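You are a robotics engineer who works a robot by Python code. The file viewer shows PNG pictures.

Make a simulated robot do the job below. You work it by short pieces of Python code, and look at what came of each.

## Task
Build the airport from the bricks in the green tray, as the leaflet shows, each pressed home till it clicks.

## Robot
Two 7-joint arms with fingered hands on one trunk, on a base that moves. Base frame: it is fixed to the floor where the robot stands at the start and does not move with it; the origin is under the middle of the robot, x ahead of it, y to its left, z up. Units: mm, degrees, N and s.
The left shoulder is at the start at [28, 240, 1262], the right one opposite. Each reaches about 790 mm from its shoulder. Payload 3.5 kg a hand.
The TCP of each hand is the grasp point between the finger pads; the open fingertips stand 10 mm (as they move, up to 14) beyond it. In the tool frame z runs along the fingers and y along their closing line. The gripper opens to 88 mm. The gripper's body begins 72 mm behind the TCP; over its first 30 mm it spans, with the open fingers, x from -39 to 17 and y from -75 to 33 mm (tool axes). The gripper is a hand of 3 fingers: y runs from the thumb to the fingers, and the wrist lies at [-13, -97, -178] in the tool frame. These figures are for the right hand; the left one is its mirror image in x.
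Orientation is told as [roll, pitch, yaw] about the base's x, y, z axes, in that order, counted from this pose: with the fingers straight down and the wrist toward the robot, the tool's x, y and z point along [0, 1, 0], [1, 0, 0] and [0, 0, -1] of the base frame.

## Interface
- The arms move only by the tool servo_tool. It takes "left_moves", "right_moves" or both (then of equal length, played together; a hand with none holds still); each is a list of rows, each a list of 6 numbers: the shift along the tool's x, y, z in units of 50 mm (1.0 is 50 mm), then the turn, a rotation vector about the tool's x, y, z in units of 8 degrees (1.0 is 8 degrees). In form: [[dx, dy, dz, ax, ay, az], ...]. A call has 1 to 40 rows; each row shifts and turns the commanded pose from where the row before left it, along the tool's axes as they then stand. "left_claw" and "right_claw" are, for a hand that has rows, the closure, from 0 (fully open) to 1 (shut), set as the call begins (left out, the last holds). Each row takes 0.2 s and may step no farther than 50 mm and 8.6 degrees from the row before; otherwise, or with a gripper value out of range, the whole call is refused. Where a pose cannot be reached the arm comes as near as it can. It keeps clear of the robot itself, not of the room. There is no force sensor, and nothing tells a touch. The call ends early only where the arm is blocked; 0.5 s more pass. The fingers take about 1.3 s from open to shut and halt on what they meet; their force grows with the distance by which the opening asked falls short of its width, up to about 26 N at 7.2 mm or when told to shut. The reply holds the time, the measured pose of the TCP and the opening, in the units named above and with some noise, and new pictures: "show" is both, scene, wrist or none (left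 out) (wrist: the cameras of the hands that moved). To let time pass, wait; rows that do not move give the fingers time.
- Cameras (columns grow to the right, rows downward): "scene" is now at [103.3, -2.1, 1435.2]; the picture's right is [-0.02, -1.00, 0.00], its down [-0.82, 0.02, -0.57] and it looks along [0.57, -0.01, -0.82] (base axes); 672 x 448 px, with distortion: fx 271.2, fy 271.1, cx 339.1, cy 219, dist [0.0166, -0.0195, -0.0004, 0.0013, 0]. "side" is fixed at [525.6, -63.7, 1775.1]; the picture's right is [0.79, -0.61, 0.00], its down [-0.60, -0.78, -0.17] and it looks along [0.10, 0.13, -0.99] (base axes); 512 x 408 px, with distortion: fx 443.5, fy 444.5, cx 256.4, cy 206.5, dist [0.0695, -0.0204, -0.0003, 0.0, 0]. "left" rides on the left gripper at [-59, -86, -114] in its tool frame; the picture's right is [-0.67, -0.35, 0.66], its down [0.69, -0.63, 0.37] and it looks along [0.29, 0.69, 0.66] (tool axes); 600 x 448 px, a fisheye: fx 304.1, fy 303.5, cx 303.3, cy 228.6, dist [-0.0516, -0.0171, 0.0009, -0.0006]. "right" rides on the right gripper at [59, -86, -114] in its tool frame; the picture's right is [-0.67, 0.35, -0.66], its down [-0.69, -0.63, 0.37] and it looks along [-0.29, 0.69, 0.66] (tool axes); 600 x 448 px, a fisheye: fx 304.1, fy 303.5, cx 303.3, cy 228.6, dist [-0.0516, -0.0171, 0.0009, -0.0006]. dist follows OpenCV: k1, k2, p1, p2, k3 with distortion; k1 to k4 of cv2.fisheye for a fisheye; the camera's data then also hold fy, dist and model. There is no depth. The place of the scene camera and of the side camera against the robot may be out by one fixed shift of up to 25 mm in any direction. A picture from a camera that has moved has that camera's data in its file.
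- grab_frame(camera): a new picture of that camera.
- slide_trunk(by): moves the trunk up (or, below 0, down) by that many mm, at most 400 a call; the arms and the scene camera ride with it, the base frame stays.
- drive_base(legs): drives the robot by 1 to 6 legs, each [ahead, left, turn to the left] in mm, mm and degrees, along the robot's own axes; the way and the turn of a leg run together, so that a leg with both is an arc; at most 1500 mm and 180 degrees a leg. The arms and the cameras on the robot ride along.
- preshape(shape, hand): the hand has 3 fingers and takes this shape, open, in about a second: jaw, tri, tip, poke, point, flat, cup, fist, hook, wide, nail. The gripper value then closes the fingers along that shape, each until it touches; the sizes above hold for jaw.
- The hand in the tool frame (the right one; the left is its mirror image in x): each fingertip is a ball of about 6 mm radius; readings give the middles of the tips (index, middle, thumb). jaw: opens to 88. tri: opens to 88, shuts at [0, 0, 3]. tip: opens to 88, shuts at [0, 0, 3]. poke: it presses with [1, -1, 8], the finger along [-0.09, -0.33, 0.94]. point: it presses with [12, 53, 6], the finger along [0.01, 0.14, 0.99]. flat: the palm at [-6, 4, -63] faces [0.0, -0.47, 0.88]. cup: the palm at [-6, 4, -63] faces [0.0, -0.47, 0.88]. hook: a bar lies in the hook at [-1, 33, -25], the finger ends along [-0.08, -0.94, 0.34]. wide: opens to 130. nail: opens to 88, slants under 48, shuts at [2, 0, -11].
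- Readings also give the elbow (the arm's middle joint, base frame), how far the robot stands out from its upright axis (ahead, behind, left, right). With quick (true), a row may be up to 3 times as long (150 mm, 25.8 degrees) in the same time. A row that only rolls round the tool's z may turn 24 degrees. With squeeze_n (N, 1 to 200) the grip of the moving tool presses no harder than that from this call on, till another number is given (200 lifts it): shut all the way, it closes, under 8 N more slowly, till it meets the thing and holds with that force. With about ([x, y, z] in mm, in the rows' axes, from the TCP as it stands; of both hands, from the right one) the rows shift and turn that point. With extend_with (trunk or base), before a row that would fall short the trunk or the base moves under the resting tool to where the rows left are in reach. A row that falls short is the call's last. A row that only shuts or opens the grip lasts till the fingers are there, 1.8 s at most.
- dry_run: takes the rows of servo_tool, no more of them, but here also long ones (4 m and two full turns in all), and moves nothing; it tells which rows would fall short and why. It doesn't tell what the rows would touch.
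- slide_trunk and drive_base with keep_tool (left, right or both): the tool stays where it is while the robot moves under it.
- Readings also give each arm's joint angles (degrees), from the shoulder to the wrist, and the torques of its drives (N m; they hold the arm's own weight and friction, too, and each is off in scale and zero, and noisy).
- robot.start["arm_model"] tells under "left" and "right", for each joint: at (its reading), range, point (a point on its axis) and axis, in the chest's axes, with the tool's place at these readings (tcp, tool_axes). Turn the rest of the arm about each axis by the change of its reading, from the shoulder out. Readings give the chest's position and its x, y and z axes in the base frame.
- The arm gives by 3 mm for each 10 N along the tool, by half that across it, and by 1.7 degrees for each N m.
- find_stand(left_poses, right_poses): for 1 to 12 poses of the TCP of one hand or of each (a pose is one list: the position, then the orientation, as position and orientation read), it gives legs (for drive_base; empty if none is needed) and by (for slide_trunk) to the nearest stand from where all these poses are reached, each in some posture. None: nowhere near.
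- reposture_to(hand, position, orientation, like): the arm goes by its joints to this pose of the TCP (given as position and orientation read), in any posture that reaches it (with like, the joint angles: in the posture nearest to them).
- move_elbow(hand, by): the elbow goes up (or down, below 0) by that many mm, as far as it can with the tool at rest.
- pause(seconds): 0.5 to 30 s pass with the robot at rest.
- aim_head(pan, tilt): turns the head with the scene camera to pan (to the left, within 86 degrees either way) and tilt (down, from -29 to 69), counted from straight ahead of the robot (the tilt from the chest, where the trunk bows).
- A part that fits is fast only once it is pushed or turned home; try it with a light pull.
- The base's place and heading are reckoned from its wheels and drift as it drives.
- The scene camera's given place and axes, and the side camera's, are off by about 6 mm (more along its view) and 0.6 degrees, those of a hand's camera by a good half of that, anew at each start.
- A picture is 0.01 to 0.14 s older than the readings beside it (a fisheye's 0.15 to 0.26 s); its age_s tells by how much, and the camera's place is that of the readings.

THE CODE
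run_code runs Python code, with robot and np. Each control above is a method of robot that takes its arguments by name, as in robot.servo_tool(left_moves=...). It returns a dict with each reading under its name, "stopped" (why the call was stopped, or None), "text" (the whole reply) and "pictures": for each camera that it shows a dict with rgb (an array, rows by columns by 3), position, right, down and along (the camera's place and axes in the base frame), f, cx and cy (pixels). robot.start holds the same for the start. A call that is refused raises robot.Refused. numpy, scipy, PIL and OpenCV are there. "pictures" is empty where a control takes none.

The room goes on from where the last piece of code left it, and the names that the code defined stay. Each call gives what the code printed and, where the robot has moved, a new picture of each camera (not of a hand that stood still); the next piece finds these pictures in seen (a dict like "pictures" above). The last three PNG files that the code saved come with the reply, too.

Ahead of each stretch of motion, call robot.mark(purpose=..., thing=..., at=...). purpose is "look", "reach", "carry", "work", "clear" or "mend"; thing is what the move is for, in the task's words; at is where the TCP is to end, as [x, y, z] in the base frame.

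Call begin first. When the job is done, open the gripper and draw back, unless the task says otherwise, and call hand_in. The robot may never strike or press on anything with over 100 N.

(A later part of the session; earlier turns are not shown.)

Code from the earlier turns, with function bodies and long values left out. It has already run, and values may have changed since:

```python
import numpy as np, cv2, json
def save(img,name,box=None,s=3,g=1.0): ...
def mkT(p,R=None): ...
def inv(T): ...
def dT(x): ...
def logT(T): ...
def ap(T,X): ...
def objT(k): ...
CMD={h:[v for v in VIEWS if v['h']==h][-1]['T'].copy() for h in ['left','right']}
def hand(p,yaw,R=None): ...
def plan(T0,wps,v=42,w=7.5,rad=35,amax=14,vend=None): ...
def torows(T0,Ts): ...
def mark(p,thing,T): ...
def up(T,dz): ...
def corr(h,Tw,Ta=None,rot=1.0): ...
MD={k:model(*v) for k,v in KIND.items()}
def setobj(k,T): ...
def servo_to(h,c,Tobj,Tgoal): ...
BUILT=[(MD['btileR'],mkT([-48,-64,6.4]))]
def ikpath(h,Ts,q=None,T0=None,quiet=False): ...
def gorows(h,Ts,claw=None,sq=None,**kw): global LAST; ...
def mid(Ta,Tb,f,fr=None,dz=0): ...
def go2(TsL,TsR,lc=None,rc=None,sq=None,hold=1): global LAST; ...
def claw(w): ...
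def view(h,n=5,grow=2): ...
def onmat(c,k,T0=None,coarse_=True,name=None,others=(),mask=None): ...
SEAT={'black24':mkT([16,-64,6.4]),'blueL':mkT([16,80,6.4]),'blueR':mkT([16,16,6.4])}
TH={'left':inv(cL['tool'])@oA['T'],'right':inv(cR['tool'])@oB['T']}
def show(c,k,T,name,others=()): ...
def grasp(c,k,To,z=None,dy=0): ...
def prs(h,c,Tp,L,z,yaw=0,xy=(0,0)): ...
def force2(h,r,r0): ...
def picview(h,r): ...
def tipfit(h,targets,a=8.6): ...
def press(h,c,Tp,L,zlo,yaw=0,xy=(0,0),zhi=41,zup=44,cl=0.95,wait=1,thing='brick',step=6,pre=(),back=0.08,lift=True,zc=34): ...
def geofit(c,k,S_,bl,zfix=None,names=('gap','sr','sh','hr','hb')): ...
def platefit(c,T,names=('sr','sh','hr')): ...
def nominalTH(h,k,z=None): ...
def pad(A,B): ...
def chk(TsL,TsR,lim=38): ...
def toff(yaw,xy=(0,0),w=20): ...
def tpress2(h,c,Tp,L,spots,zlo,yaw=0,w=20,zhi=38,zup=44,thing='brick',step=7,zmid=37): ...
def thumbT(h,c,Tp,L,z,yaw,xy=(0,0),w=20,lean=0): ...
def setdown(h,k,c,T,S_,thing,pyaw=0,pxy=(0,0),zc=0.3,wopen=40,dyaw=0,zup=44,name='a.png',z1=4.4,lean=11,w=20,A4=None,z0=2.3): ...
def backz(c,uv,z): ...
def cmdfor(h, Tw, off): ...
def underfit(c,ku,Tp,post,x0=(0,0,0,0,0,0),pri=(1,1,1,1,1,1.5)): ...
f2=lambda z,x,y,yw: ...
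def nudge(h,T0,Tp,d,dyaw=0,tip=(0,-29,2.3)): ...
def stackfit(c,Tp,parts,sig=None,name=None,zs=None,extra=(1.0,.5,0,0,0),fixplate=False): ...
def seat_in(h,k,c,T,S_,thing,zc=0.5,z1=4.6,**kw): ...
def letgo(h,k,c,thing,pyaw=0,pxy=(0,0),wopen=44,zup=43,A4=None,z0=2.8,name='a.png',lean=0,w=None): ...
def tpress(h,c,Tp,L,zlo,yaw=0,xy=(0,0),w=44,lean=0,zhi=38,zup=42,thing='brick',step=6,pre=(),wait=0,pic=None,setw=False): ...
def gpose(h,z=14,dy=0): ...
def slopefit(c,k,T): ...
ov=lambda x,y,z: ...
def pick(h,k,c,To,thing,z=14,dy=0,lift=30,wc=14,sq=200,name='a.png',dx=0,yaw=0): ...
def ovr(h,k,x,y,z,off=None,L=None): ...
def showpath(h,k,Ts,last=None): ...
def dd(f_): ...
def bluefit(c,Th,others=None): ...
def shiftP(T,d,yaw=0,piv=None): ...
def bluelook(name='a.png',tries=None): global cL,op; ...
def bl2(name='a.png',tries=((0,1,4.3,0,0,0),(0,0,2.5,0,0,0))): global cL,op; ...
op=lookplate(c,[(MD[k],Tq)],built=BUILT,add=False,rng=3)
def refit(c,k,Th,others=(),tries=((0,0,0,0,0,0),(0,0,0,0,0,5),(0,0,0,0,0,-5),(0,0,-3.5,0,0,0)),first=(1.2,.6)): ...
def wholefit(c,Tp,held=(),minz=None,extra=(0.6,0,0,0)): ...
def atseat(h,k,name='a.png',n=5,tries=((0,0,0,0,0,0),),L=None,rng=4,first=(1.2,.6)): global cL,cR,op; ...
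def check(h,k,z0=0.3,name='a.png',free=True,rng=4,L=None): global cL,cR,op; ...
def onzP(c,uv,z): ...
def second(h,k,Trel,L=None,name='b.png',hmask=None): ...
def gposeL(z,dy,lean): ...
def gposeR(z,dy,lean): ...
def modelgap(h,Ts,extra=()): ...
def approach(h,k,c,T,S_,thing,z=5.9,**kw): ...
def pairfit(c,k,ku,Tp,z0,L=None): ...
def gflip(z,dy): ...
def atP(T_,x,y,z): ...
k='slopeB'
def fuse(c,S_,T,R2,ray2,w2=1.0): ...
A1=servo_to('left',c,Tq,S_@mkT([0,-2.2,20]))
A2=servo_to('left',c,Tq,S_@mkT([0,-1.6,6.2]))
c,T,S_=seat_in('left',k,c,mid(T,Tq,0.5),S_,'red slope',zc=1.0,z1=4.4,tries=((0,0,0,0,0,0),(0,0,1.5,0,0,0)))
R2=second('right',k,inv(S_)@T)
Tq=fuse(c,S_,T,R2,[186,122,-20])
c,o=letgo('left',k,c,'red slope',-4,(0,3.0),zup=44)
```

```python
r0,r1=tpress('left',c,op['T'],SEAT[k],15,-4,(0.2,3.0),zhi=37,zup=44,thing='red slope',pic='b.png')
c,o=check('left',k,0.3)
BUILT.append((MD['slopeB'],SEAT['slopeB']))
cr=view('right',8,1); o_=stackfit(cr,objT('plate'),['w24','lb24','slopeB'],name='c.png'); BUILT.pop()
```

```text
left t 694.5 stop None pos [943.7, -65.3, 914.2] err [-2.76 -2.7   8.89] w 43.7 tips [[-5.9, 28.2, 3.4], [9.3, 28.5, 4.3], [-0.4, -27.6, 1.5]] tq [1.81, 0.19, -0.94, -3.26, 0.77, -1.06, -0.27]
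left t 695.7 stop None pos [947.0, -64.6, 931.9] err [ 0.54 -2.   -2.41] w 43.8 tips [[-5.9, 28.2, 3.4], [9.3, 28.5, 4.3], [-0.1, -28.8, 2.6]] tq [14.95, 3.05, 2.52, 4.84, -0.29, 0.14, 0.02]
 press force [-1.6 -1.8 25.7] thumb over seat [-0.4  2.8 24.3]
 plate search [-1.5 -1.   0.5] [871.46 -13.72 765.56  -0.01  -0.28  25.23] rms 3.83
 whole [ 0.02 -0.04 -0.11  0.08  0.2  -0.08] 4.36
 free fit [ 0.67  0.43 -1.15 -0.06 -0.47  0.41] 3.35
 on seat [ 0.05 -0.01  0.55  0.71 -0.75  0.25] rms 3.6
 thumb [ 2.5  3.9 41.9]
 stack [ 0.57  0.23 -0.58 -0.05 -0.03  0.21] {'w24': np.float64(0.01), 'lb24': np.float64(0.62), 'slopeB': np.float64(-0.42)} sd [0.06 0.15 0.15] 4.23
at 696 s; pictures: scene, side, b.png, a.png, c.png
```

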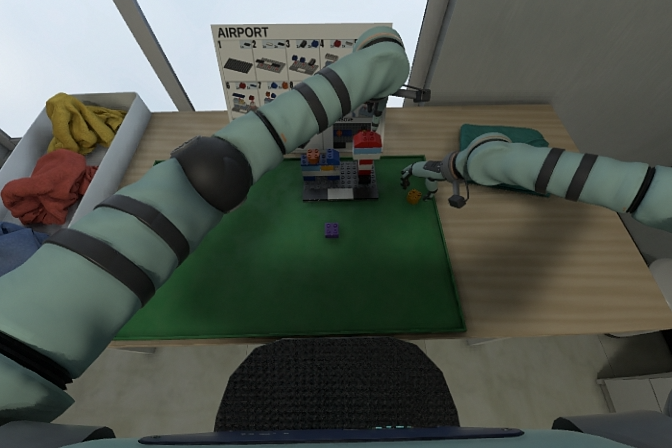

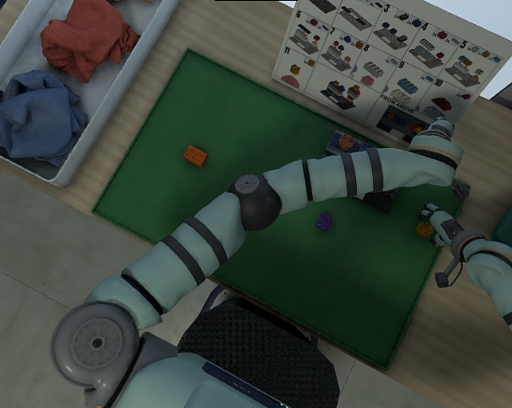

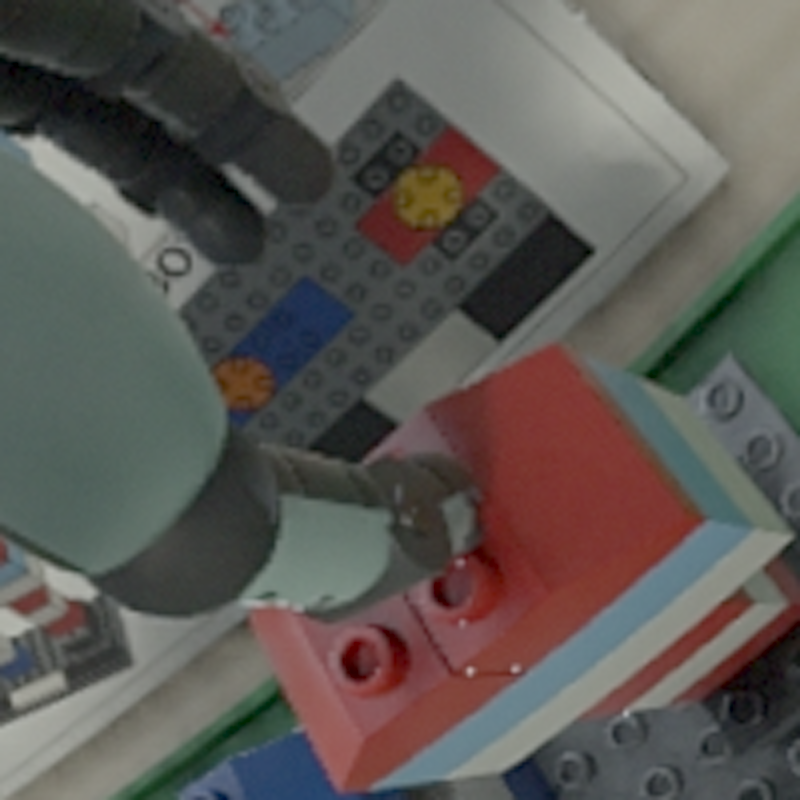

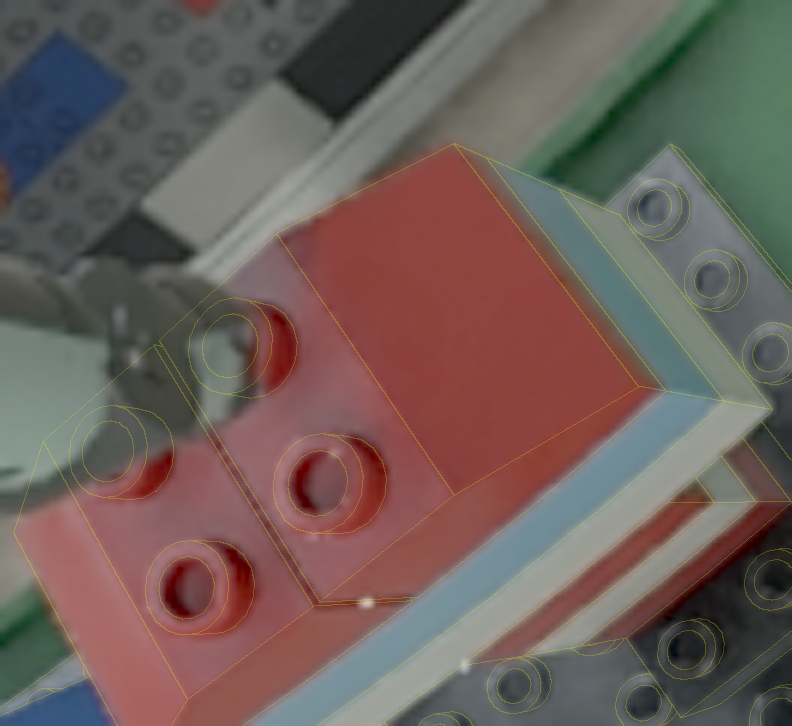

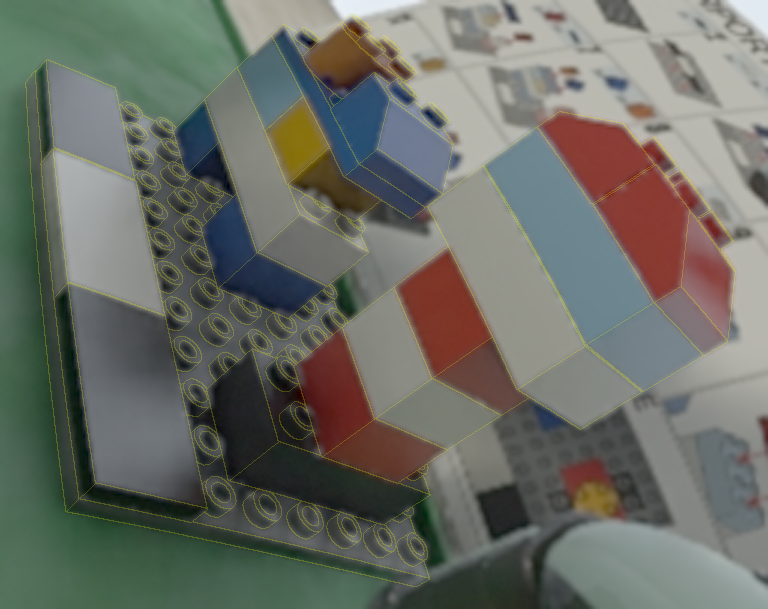

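```python
BUILT.append((MD['slopeB'],SEAT['slopeB']))
k='yround'; oY=onmat(cr,k,coarse_=False); setobj(k,oY['T']); Pl=objT('plate')
GY_=oY['T']@gpose('right',13.5); GY=corr('right',GY_,Ta=cr['tool'])
RL=Pl@hand([-150,250,140],-25); C0=CMD['left']
W1=atP(mid(C0,RL,0.2),5,0,176)
TsL=plan(C0,[W1,RL],rad=25)
TsR=plan(CMD['right'],[up(GY,10),GY],rad=5,amax=8); TsR=[CMD['right']]*(len(TsL)-len(TsR)-2)+TsR
print(modelgap('left',TsL)); ikpath('left',[W1,RL])
assert chk(TsL,TsR) and modelgap('left',TsL).min()>=4
mark('reach','yellow round brick',GY)
r=go2(TsL,TsR,hold=2)
cr=view('right',6,1); oY=onmat(cr,k,name='a.png',coarse_=False); cR=cr
```

```text
yround moved [-0.74 -1.31 -0.13] rms 3.7 tips rel part [ 28.9   8.2  32.2  28.7  -6.1  32.6 -27.8   3.1  33.5]
[ 14.  16.  22.  41.  64.  63.  74. 101. 132. 161. 179. 185.]
left q [ 24.  61. -21. 129.  74. -85.  53.] e 0.0 max 0.1 elbow uvz [ 358.  128. 1023.] wrist [ 551.  -75. 1084.]
clear [ 84. 100. 130. 167. 194. 217. 244. 275. 308. 339. 359. 367.]
['every row is in reach', 'left fingertips at the last pose, as now bent (base frame): [[657.0, 142.0, 899.0], [657.0, 156.0, 898.0], [600.0, 147.0, 899.0]]', 'right fingertips at the last pose, as now bent (base frame): [[897.0, -179.0, 776.0], [911.0, -183.0, 776.0], [884.0, -234.0, 777.0]]']
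left minz [159. 162. 165. 164. 159. 154. 149. 144. 139. 135. 132. 131.]
right minz [25. 25. 25. 25. 25. 25. 25. 19.  7.  2.  2.  2.]
left t 699.2 stop None pos [630.5, 147.7, 901.1] err [ 1.03 -1.12 -4.96] w 43.7 elb [267.1, 268.8, 1029.4] q [24.5, 63.0, -23.4, 129.4, 71.6, -81.5, 53.2]
right t 699.2 stop None pos [893.3, -207.3, 778.4] err [-1.51 -1.55  0.94] w 43.6 elb [761.0, -539.6, 1081.3] q [57.8, 59.5, -74.3, 91.5, 82.7, -34.6, 8.1]
  yround moved [-0.74  0.03  0.12] rms 3.9 tips rel part [ 29.8   7.3   9.4  29.5  -7.    9.9 -26.9   2.3  11.4]
at 699 s; pictures: scene, right, left, side, a.png
```

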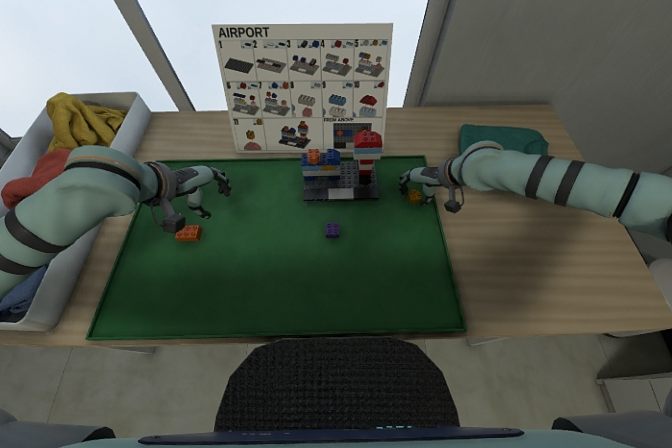

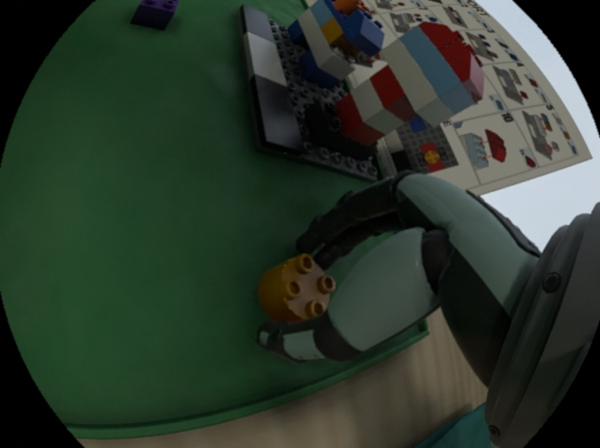

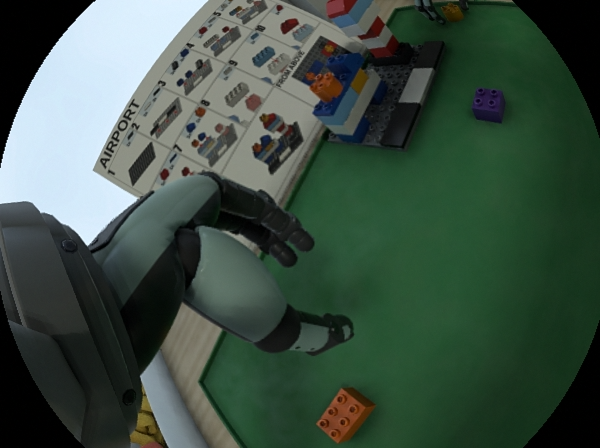

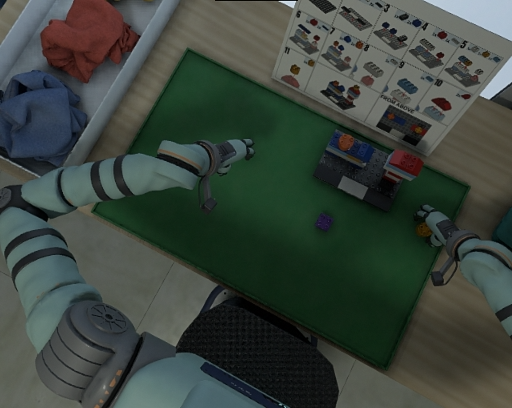

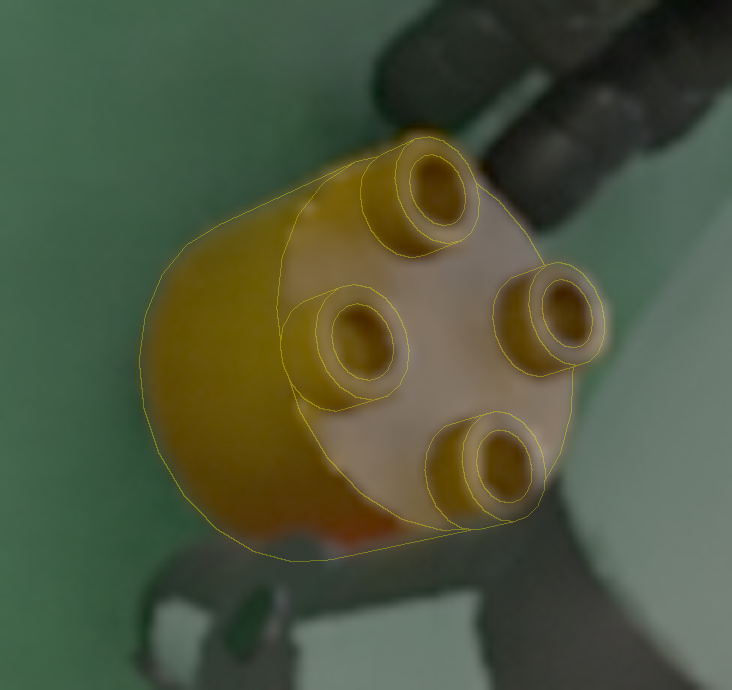

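```python
To=oY['T']; setobj(k,To)
G_=To@gpose('right',13.3,0); G2=corr('right',G_,Ta=cR['tool']); mark('carry','yellow round brick',up(G2,30))
r=gorows('right',[G2]*5+plan(G2,[up(G2,30)],v=14,amax=7)+[up(G2,30)]*2,claw=claw(14),sq=10)
c=view('right',4,1); TH['right']=inv(G_)@To
Tb=refit(c,k,TH['right'],tries=((0,0,0,0,0,0),(0,0,-3,0,0,0))); TH['right']=inv(c['tool'])@Tb; show(c,k,Tb,'a.png')
A=ovr('right',k,0,0,14,off=(-1.6,-1.6,3.0)); C0=CMD['right']; Pl=objT('plate')
W1=atP(mid(C0,A,0.55),-36,-142,160); W2=atP(mid(C0,A,0.92),4,-80,176)
TsR=plan(C0,[W1,W2,A],rad=18,v=32,w=6.5,amax=9,vend=8); showpath('right',k,TsR); print(modelgap('right',TsR))
print(chk([CMD['left']],TsR)); ikpath('right',[W1,W2,A])
B=Pl@mkT(SEAT[k][:3,3])@hand([0,0,40],0)@mkT([0,29.3,-2.7])
print(robot.dry_run(right_moves=torows(CMD['right'],TsR+[up(A,-14),up(A,10),B,up(B,-30)]))['text'].split('\n')[0])
```

```text
right t 701.5 stop None pos [893.5, -207.6, 810.3] err [-1.07 -0.49  2.73] w 24.9 tips [[5.9, 17.6, 3.7], [-10.5, 18.1, 4.1], [0.2, -20.8, 1.8]] tq [11.68, 4.91, 2.27, 0.86, 0.22, 0.19, -0.06]
 refit [ 0.16 -1.75 -1.08 -1.3  -0.53 -0.14] [3.4, 4.5] tips [ 17.8   8.9  10.7  18.3  -7.4   9.9 -20.6   3.1  12.8]
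[[-58, -185, 33], [-55, -180, 47], [-51, -173, 69], [-45, -162, 97], [-39, -152, 126], [-30, -137, 147], [-16, -114, 153], [-2, -93, 159], [8, -77, 158], [15, -67, 154], [18, -63, 152]]
[55. 50. 41. 31. 28. 20. 13. 18. 18. 16. 14.]
clear [366. 363. 357. 350. 332. 308. 276. 248. 230. 219. 214.]
['every row is in reach', 'left fingertips at the last pose, as now bent (base frame): [[657.0, 142.0, 899.0], [657.0, 156.0, 898.0], [600.0, 147.0, 899.0]]', 'right fingertips at the last pose, as now bent (base frame): [[924.0, -51.0, 932.0], [932.0, -64.0, 932.0], [892.0, -72.0, 933.0]]']
left minz [131. 131. 131. 131. 131. 131. 131. 131. 131. 131. 131.]
right minz [ 38.  52.  74. 102. 131. 152. 158. 163. 163. 158. 156.]
True
right q [ 82.  41. -73.  87.  73. -82.  94.] e 0.0 max 0.1 elbow uvz [ 557. -695. 1139.] wrist [ 711. -453. 1111.]
every row is in reach
at 702 s; pictures: scene, right, side, a.png
```

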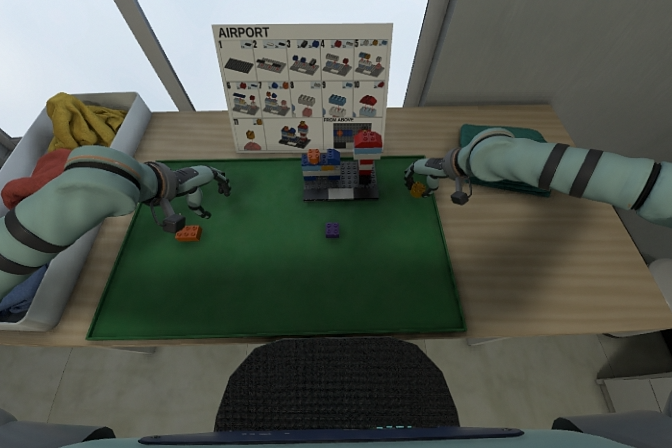

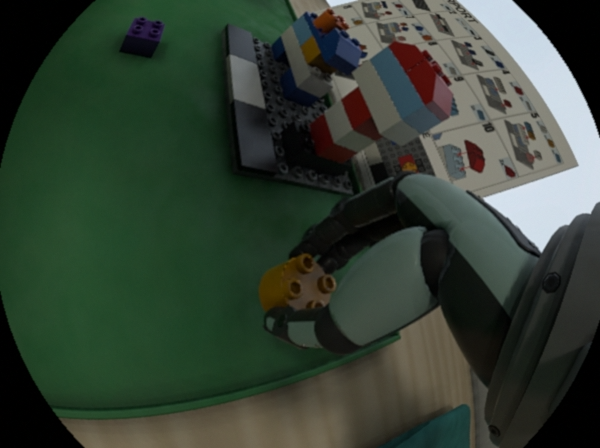

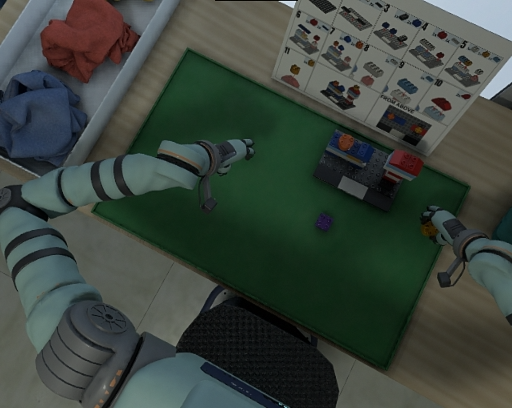

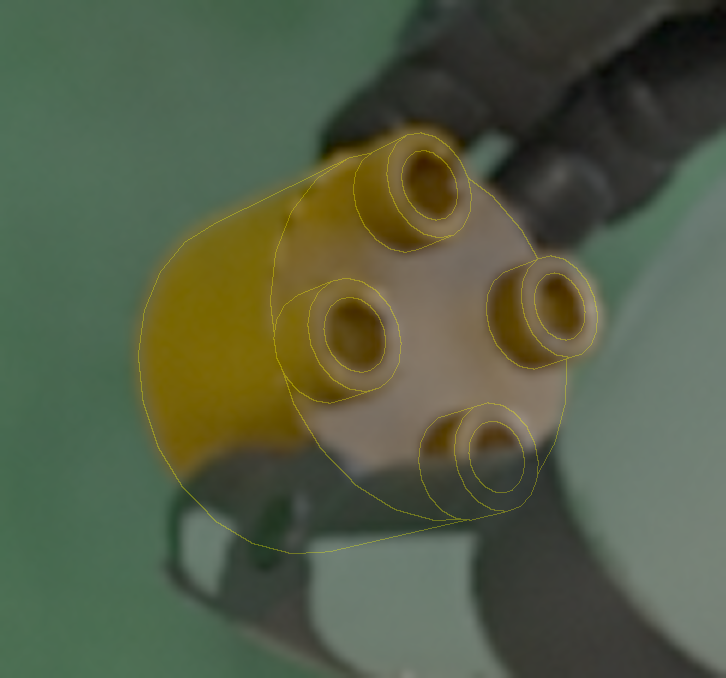

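```python
mark('carry','yellow round brick',A)
r=gorows('right',TsR+[A]*2)
c,T,S_=atseat('right',k,n=8,tries=((0,0,0,0,0,0),(0,0,-2,0,0,0),(0,0,0,0,0,6),(0,0,0,0,0,-6)))
```

```text
right t 704.8 stop None pos [913.0, -62.4, 934.7] err [-0.76 -1.87  2.39] w 24.4 tips [[5.9, 17.6, 3.7], [-9.3, 17.7, 3.9], [-1.5, -19.5, 2.8]] tq [14.3, 3.66, 2.63, 0.52, -0.2, -0.13, -0.06]
 plate search [ 0.  -2.   0.5] [871.9  -15.18 766.24  -0.68   0.38  25.49] rms 2.93
 whole [ 0.07  0.11 -0.31  0.55 -0.29 -0.19] 3.4
 refit [-0.54  0.96  0.61  3.35  0.48  1.24] [4.5, 4.5, 4.5, 4.5] tips [ 18.4   8.2   9.8  18.3  -7.   10.1 -18.8   1.5  11. ]
 rel seat [-0.48  1.39 14.3   3.4   0.37  1.69] | by hold [-0.16  0.6  14.02  0.05 -0.13  0.45]
at 705 s; pictures: scene, right, side, a.png
```

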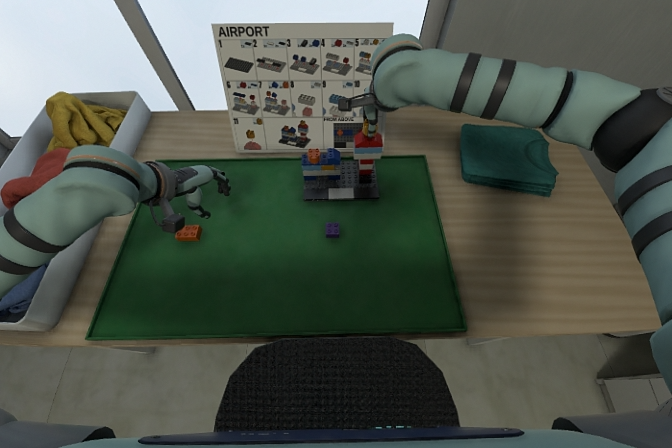

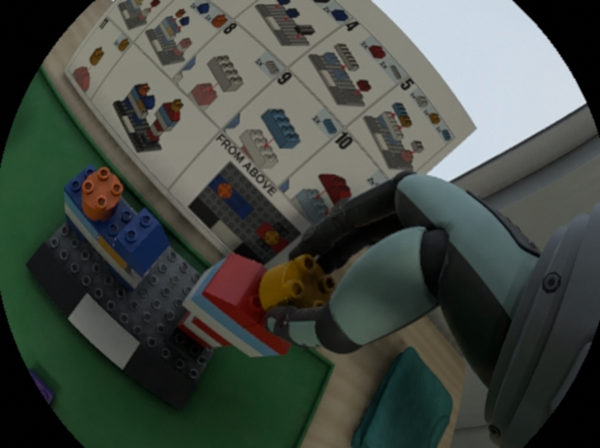

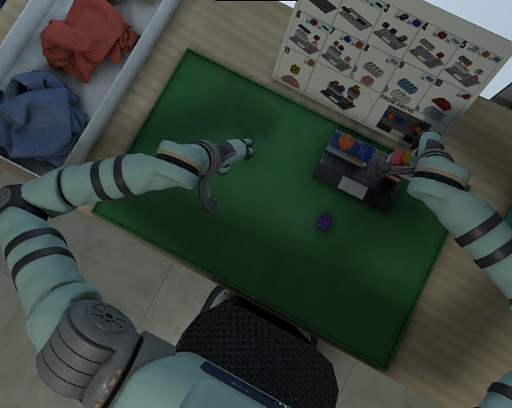

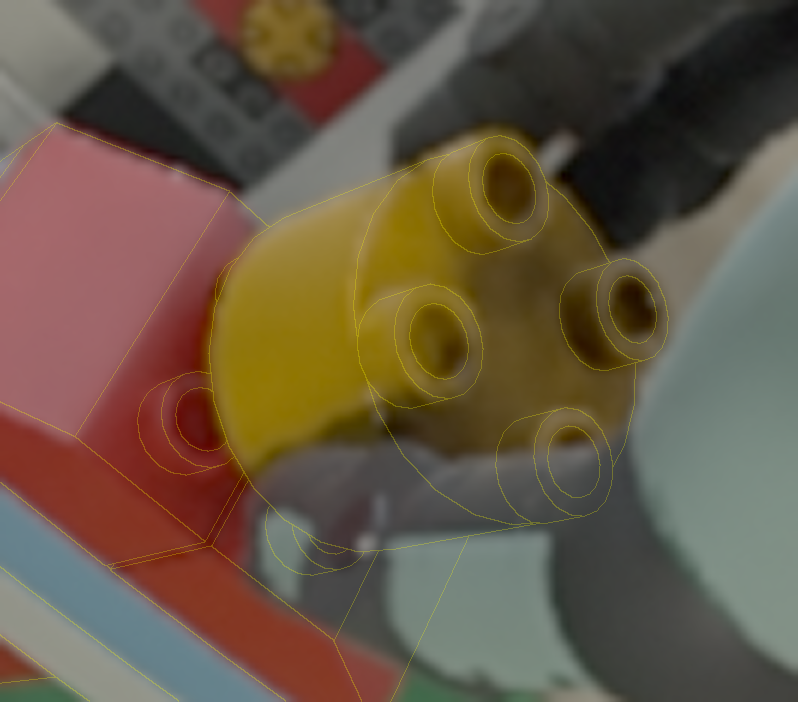

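```python
Th_=S_@dT([-0.16,0.6,14.02,0.05,-0.13,0.45]); Tq=mid(Th_,T,0.65)
c,T,S_=approach('right',k,c,Tq,S_,'yellow round brick',z=5.8,n=10)
```

```text
right t 705.7 stop None pos [910.3, -65.1, 926.5] err [-4.02 -4.19  2.7 ] w 24.4 tips [[5.9, 17.6, 3.7], [-9.3, 17.7, 3.9], [-1.5, -19.5, 2.8]] tq [14.32, 3.67, 2.58, 0.49, -0.25, -0.13, -0.05]
 plate search [-2.    0.5   0.25] [870.01 -15.64 766.86  -0.4   -0.04  25.35] rms 2.82
 whole [ 0.06 -0.01 -0.21  0.38  0.1  -0.11] 3.34
 refit [ 0.53 -0.2  -0.48  0.39 -0.43  0.01] [4.5] tips [ 17.8   8.6  10.4  17.6  -6.6  10.8 -19.5   2.   11.9]
 rel seat [ 0.33  0.2   5.58  1.86 -0.33  0.27] | by hold [0.03 0.21 5.74 1.47 0.1  0.27]
at 706 s; pictures: scene, right, side, a.png
```

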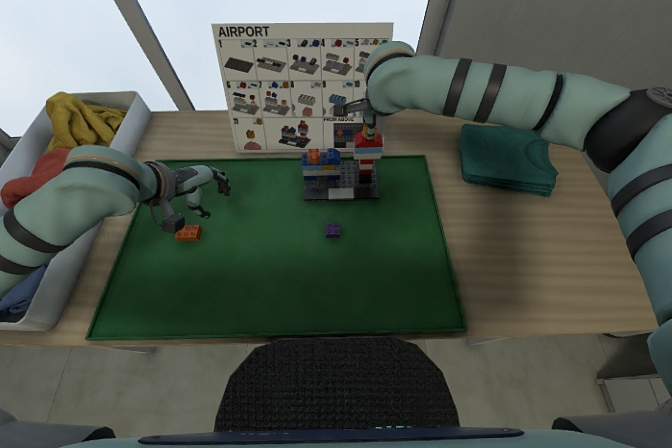

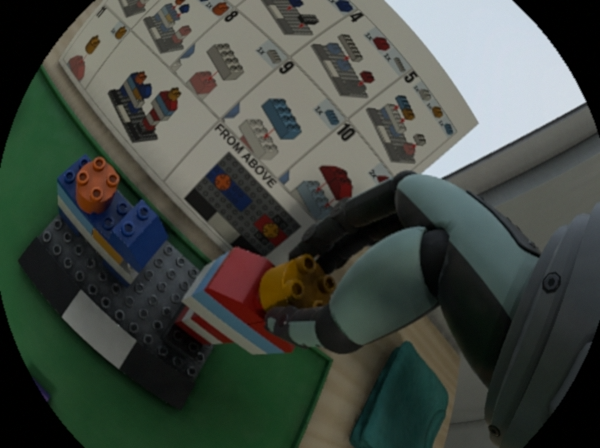

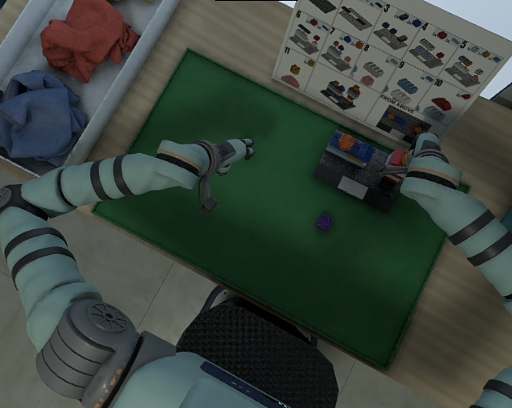

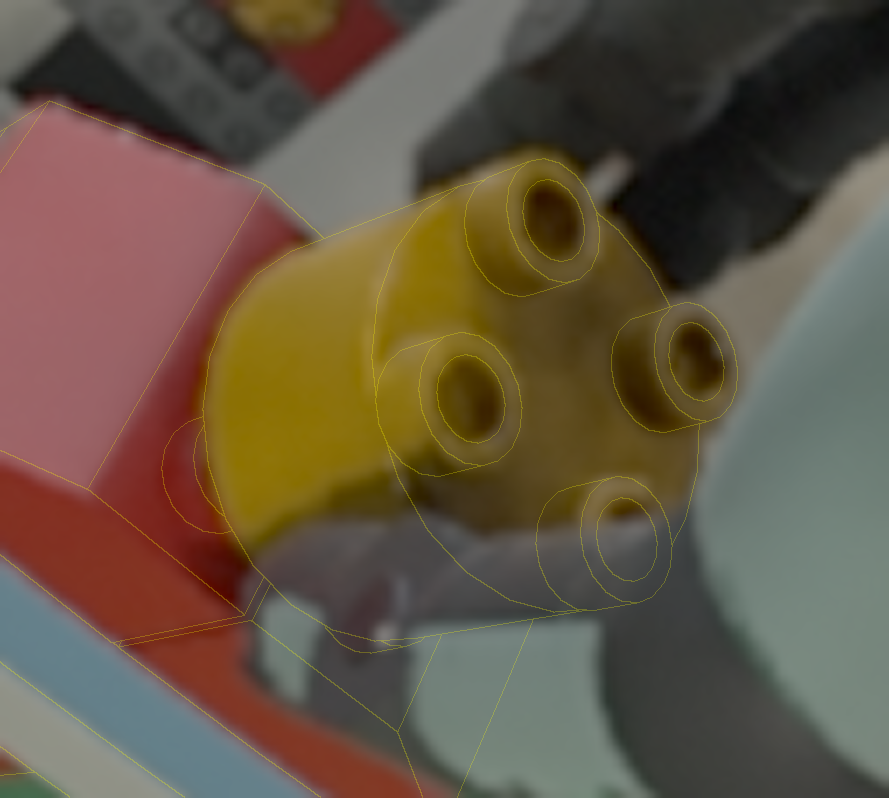

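```python
Tq=S_@dT([0.1,0.15,5.6,0.9,-0.1,0.2])
c,T,S_=seat_in('right',k,c,Tq,S_,'yellow round brick',zc=0.8,z1=4.4,tries=((0,0,0,0,0,0),(0,0,1.5,0,0,0)))
```

```text
right t 706.8 stop None pos [912.4, -63.1, 921.6] err [-1.82 -2.23  2.64] w 24.3 tips [[5.9, 17.6, 3.7], [-8.2, 17.9, 2.7], [-1.3, -20.1, 2.7]] tq [13.38, 2.18, 1.79, 0.35, 0.24, -0.07, -0.02]
 set force [ 1.1 -0.5  2.3]
 plate search [1.   2.5  0.75] [870.63 -13.8  764.97  -0.41   0.18  25.27] rms 2.96
 whole [-0.04  0.08  0.04  0.47 -0.07 -0.15] 3.33
 refit [ 0.23 -0.04  0.07  0.13  0.02  0.39] [4.4, 4.4] tips [ 17.8   8.4  10.   17.8  -5.7  11.6 -20.    2.2  11.6]
 rel seat [ 0.31  0.04  2.8   0.86 -0.27  0.33] | by hold [ 0.19 -0.01  2.57  0.73 -0.28 -0.06]
at 707 s; pictures: scene, right, side, a.png
```

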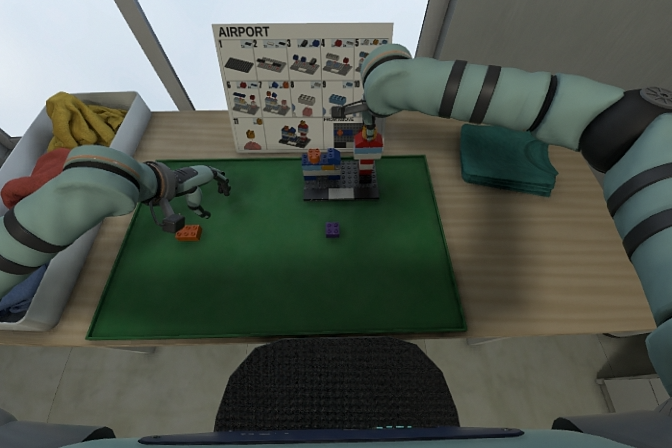

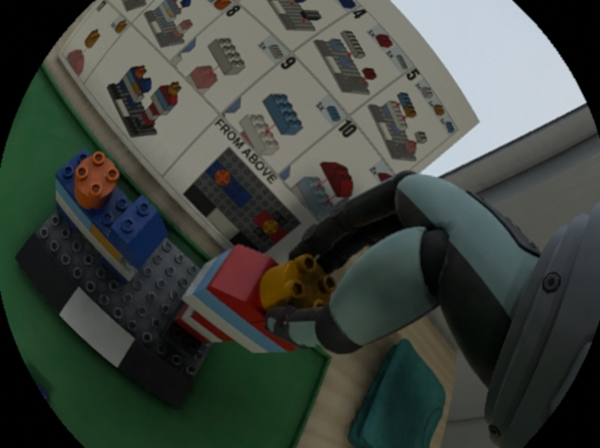

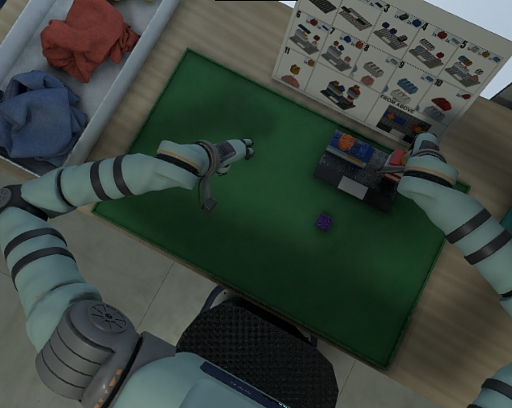

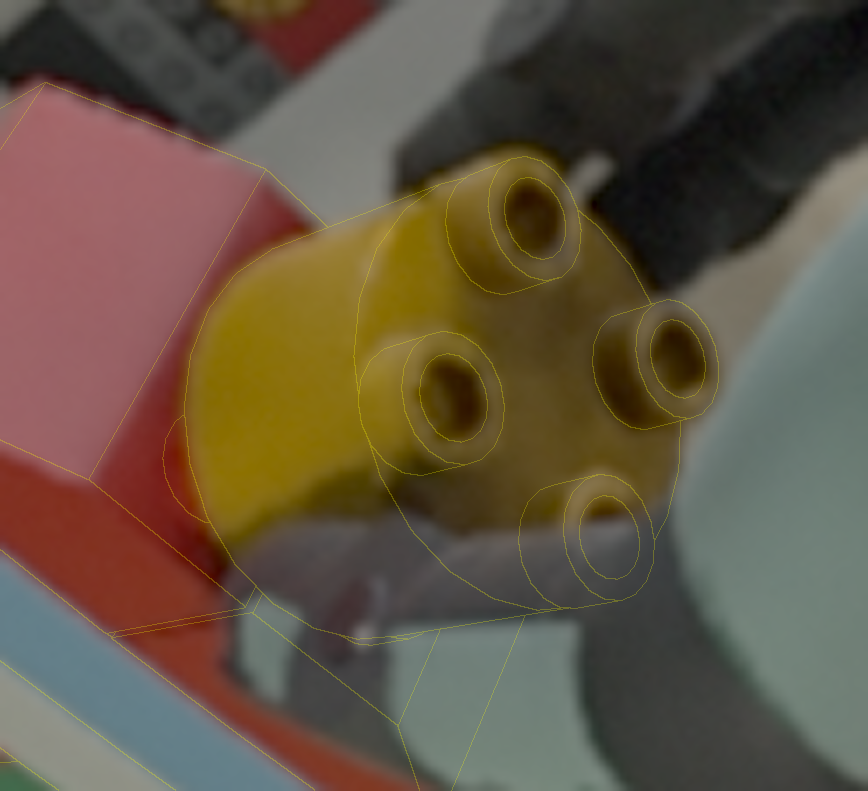

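```python
c,o=letgo('right',k,c,'yellow round brick',0,(-0.5,0),zup=42)
```

```text
right t 708.6 stop None pos [939.5, -53.2, 947.0] err [-1.7  -1.78  2.91] w 42.9 tips [[5.3, 27.9, 4.1], [-10.0, 27.8, 3.8], [0.1, -29.2, 3.0]] tq [14.63, 3.78, 2.41, 0.55, -0.26, -0.09, -0.02]
 plate search [ 0.   -0.5   0.75] [871.5  -13.81 765.94  -0.1   -0.87  25.19] rms 3.02
 whole [-0.09 -0.01  0.56  0.26  0.85 -0.06] 3.18
 free fit [-0.75  0.21  3.65 -0.24  0.67  0.3 ] 4.5
 on seat [-0.03 -0.    2.39  0.67  0.07  0.22] rms 4.71
 thumb [ 0.2 -0.7 37.2]
at 709 s; pictures: scene, right, side, a.png
```

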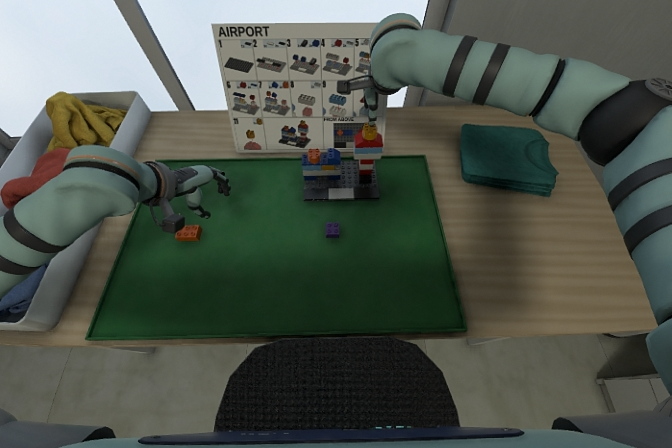

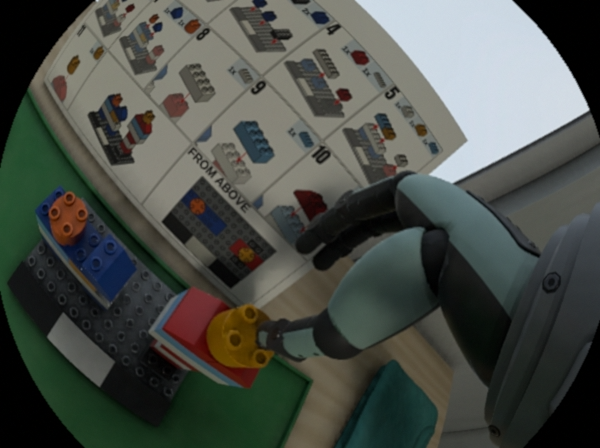

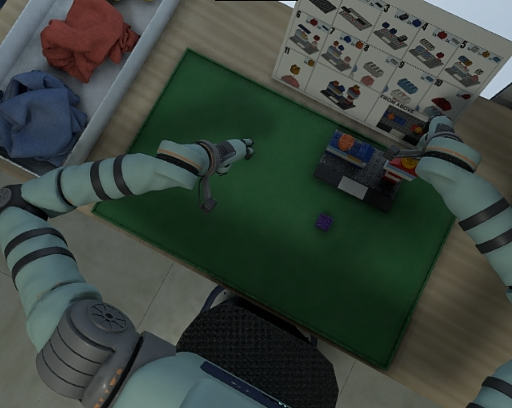

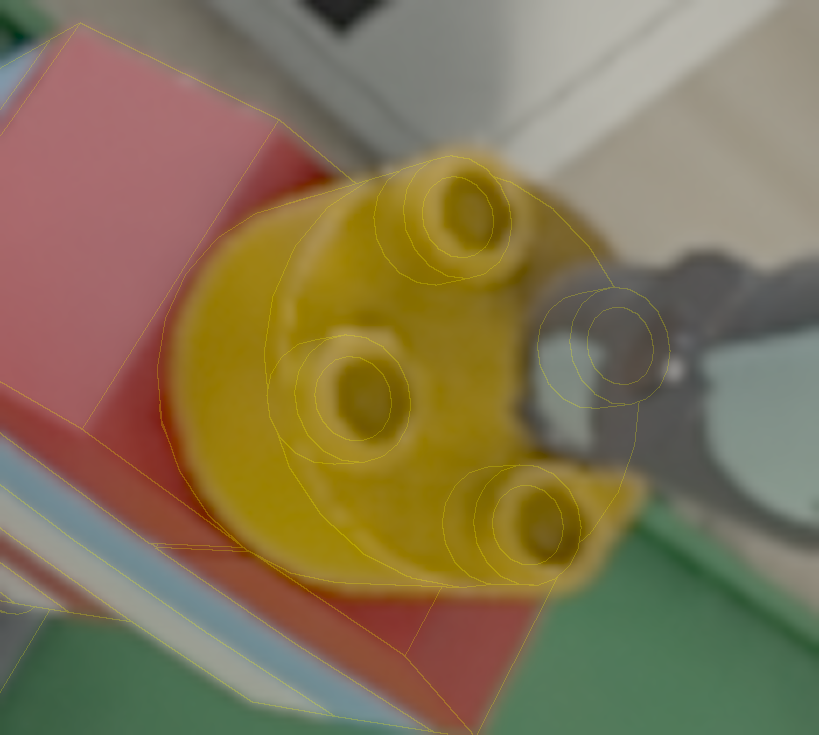

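```python
r0,r1=tpress('right',c,op['T'],SEAT[k],11.0,0,(-0.3,0),zhi=36,zup=42,thing='yellow round brick')
c,o=check('right',k,0.3)
```

```text
right t 710.5 stop None pos [935.8, -52.3, 934.4] err [-4.66 -1.38 19.38] w 44.1 tips [[5.3, 27.9, 4.1], [-10.2, 29.4, 2.6], [-0.9, -27.3, 1.6]] tq [-3.08, -0.44, -5.41, -0.49, 1.83, -0.48, -0.3]
right t 711.8 stop None pos [938.1, -51.6, 947.0] err [-2.36 -0.68  0.98] w 44.5 tips [[5.3, 27.9, 4.1], [-10.2, 29.4, 2.6], [0.2, -29.3, 2.4]] tq [15.02, 3.8, 2.43, 0.57, -0.25, -0.19, -0.01]
 press force [-0.1 -1.1 27. ] thumb over seat [-1.4  0.7 25.9]
 plate search [-1.   0.   0.5] [871.25 -14.2  765.04  -0.18  -0.53  25.22] rms 3.19
 whole [-0.06  0.01  0.13  0.17  0.65 -0.05] 3.17
 free fit [-0.15 -0.82 -0.56 -1.69 -0.08 -0.33] 4.82
 on seat [-0.01 -0.   -0.55  0.28 -0.57  0.09] rms 5.0
 thumb [-1.7  1.8 39.7]
at 712 s; pictures: scene, side, a.png
```

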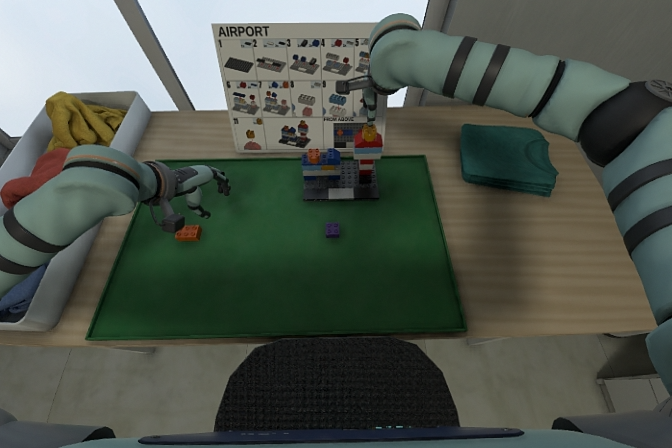

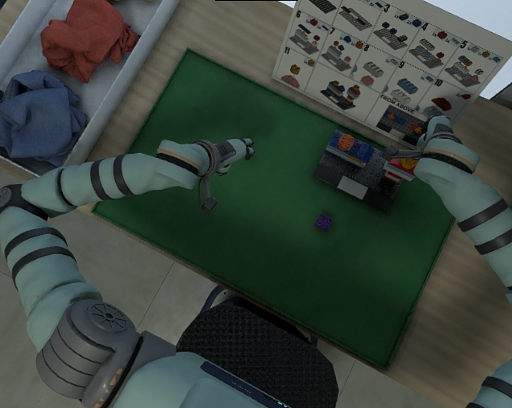

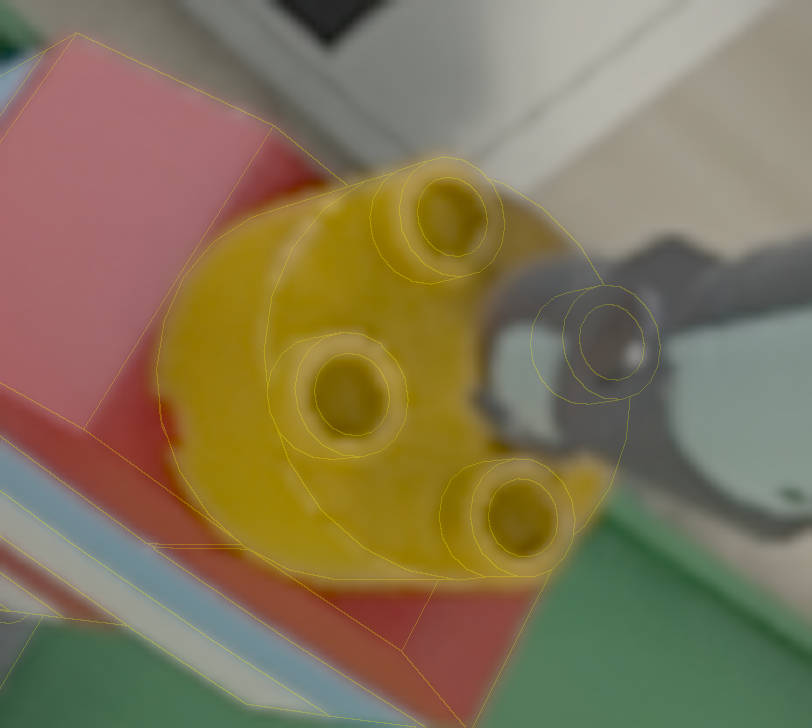

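```python
BUILT.append((MD['yround'],SEAT['yround'])); Pl=objT('plate')
RR=Pl@hand([-95,-185,118],52); C0=CMD['right']
W1=atP(mid(C0,RR,0.45),-12,-135,186)
TsR=plan(C0,[up(C0,5),W1,RR],rad=18); print(modelgap('right',TsR)); ikpath('right',[W1,RR])
assert chk([CMD['left']],TsR) and modelgap('right',TsR).min()>=4
mark('clear','airport',RR)
r=go2([CMD['left']],TsR,lc=0.0,rc=0.0,sq=200,hold=3)
cr=view('right',12,1); cl=view('left',12,1)
o_=stackfit(cr,objT('plate'),['black24','redB','w22','redA','w24','lb24','slopeB','yround'],name='a.png'); print(np.cumsum(o_['x'][6:]).round(2))
save(cr['rgb'],'b.png',(220,0,560,260),3,0.6)
```

```text
[10. 11. 17. 25. 34. 35. 47. 63. 74. 79.]
right q [ 60.  72. -66. 109.  93. -46.  10.] e 0.2 max 0.2 elbow uvz [ 447. -843. 1133.] wrist [ 644. -646. 1062.]
clear [228. 241. 265. 296. 325. 343. 343. 345. 349. 350.]
['every row is in reach', 'left fingertips at the last pose, as now bent (base frame): [[657.0, 142.0, 899.0], [657.0, 156.0, 898.0], [600.0, 147.0, 899.0]]', 'right fingertips at the last pose, as now bent (base frame): [[863.0, -195.0, 882.0], [878.0, -199.0, 883.0], [856.0, -252.0, 884.0]]']
left minz [131. 131. 131. 131. 131. 131. 131. 131. 131. 131.]
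right minz [176. 176. 176. 177. 172. 155. 138. 123. 113. 109.]
left t 714.9 stop None pos [630.2, 148.0, 901.3] err [ 0.73 -0.82 -4.76] w 82.0 elb [266.1, 265.9, 1031.8] q [24.5, 63.0, -23.4, 129.4, 71.6, -81.4, 53.2]
right t 714.9 stop None pos [861.6, -224.4, 883.9] err [-2.27 -2.34 -0.16] w 86.8 elb [753.2, -585.4, 1134.9] q [60.0, 72.4, -65.7, 109.4, 93.2, -45.8, 9.2]
 stack [-0.19 -0.3   0.91 -0.03 -0.13  0.05] {'black24': np.float64(-0.18), 'redB': np.float64(-0.18), 'w22': np.float64(-0.2), 'redA': np.float64(1.27), 'w24': np.float64(-1.21), 'lb24': np.float64(0.41), 'slopeB': np.float64(0.53), 'yround': np.float64(-1.08)} sd [0.17 0.35 0.35 0.32 0.32 0.95 0.96 0.12] 4.47
[-0.18 -0.36 -0.56  0.71 -0.49 -0.09  0.45 -0.63]
at 717 s; pictures: scene, right, left, side, a.png, b.png
```

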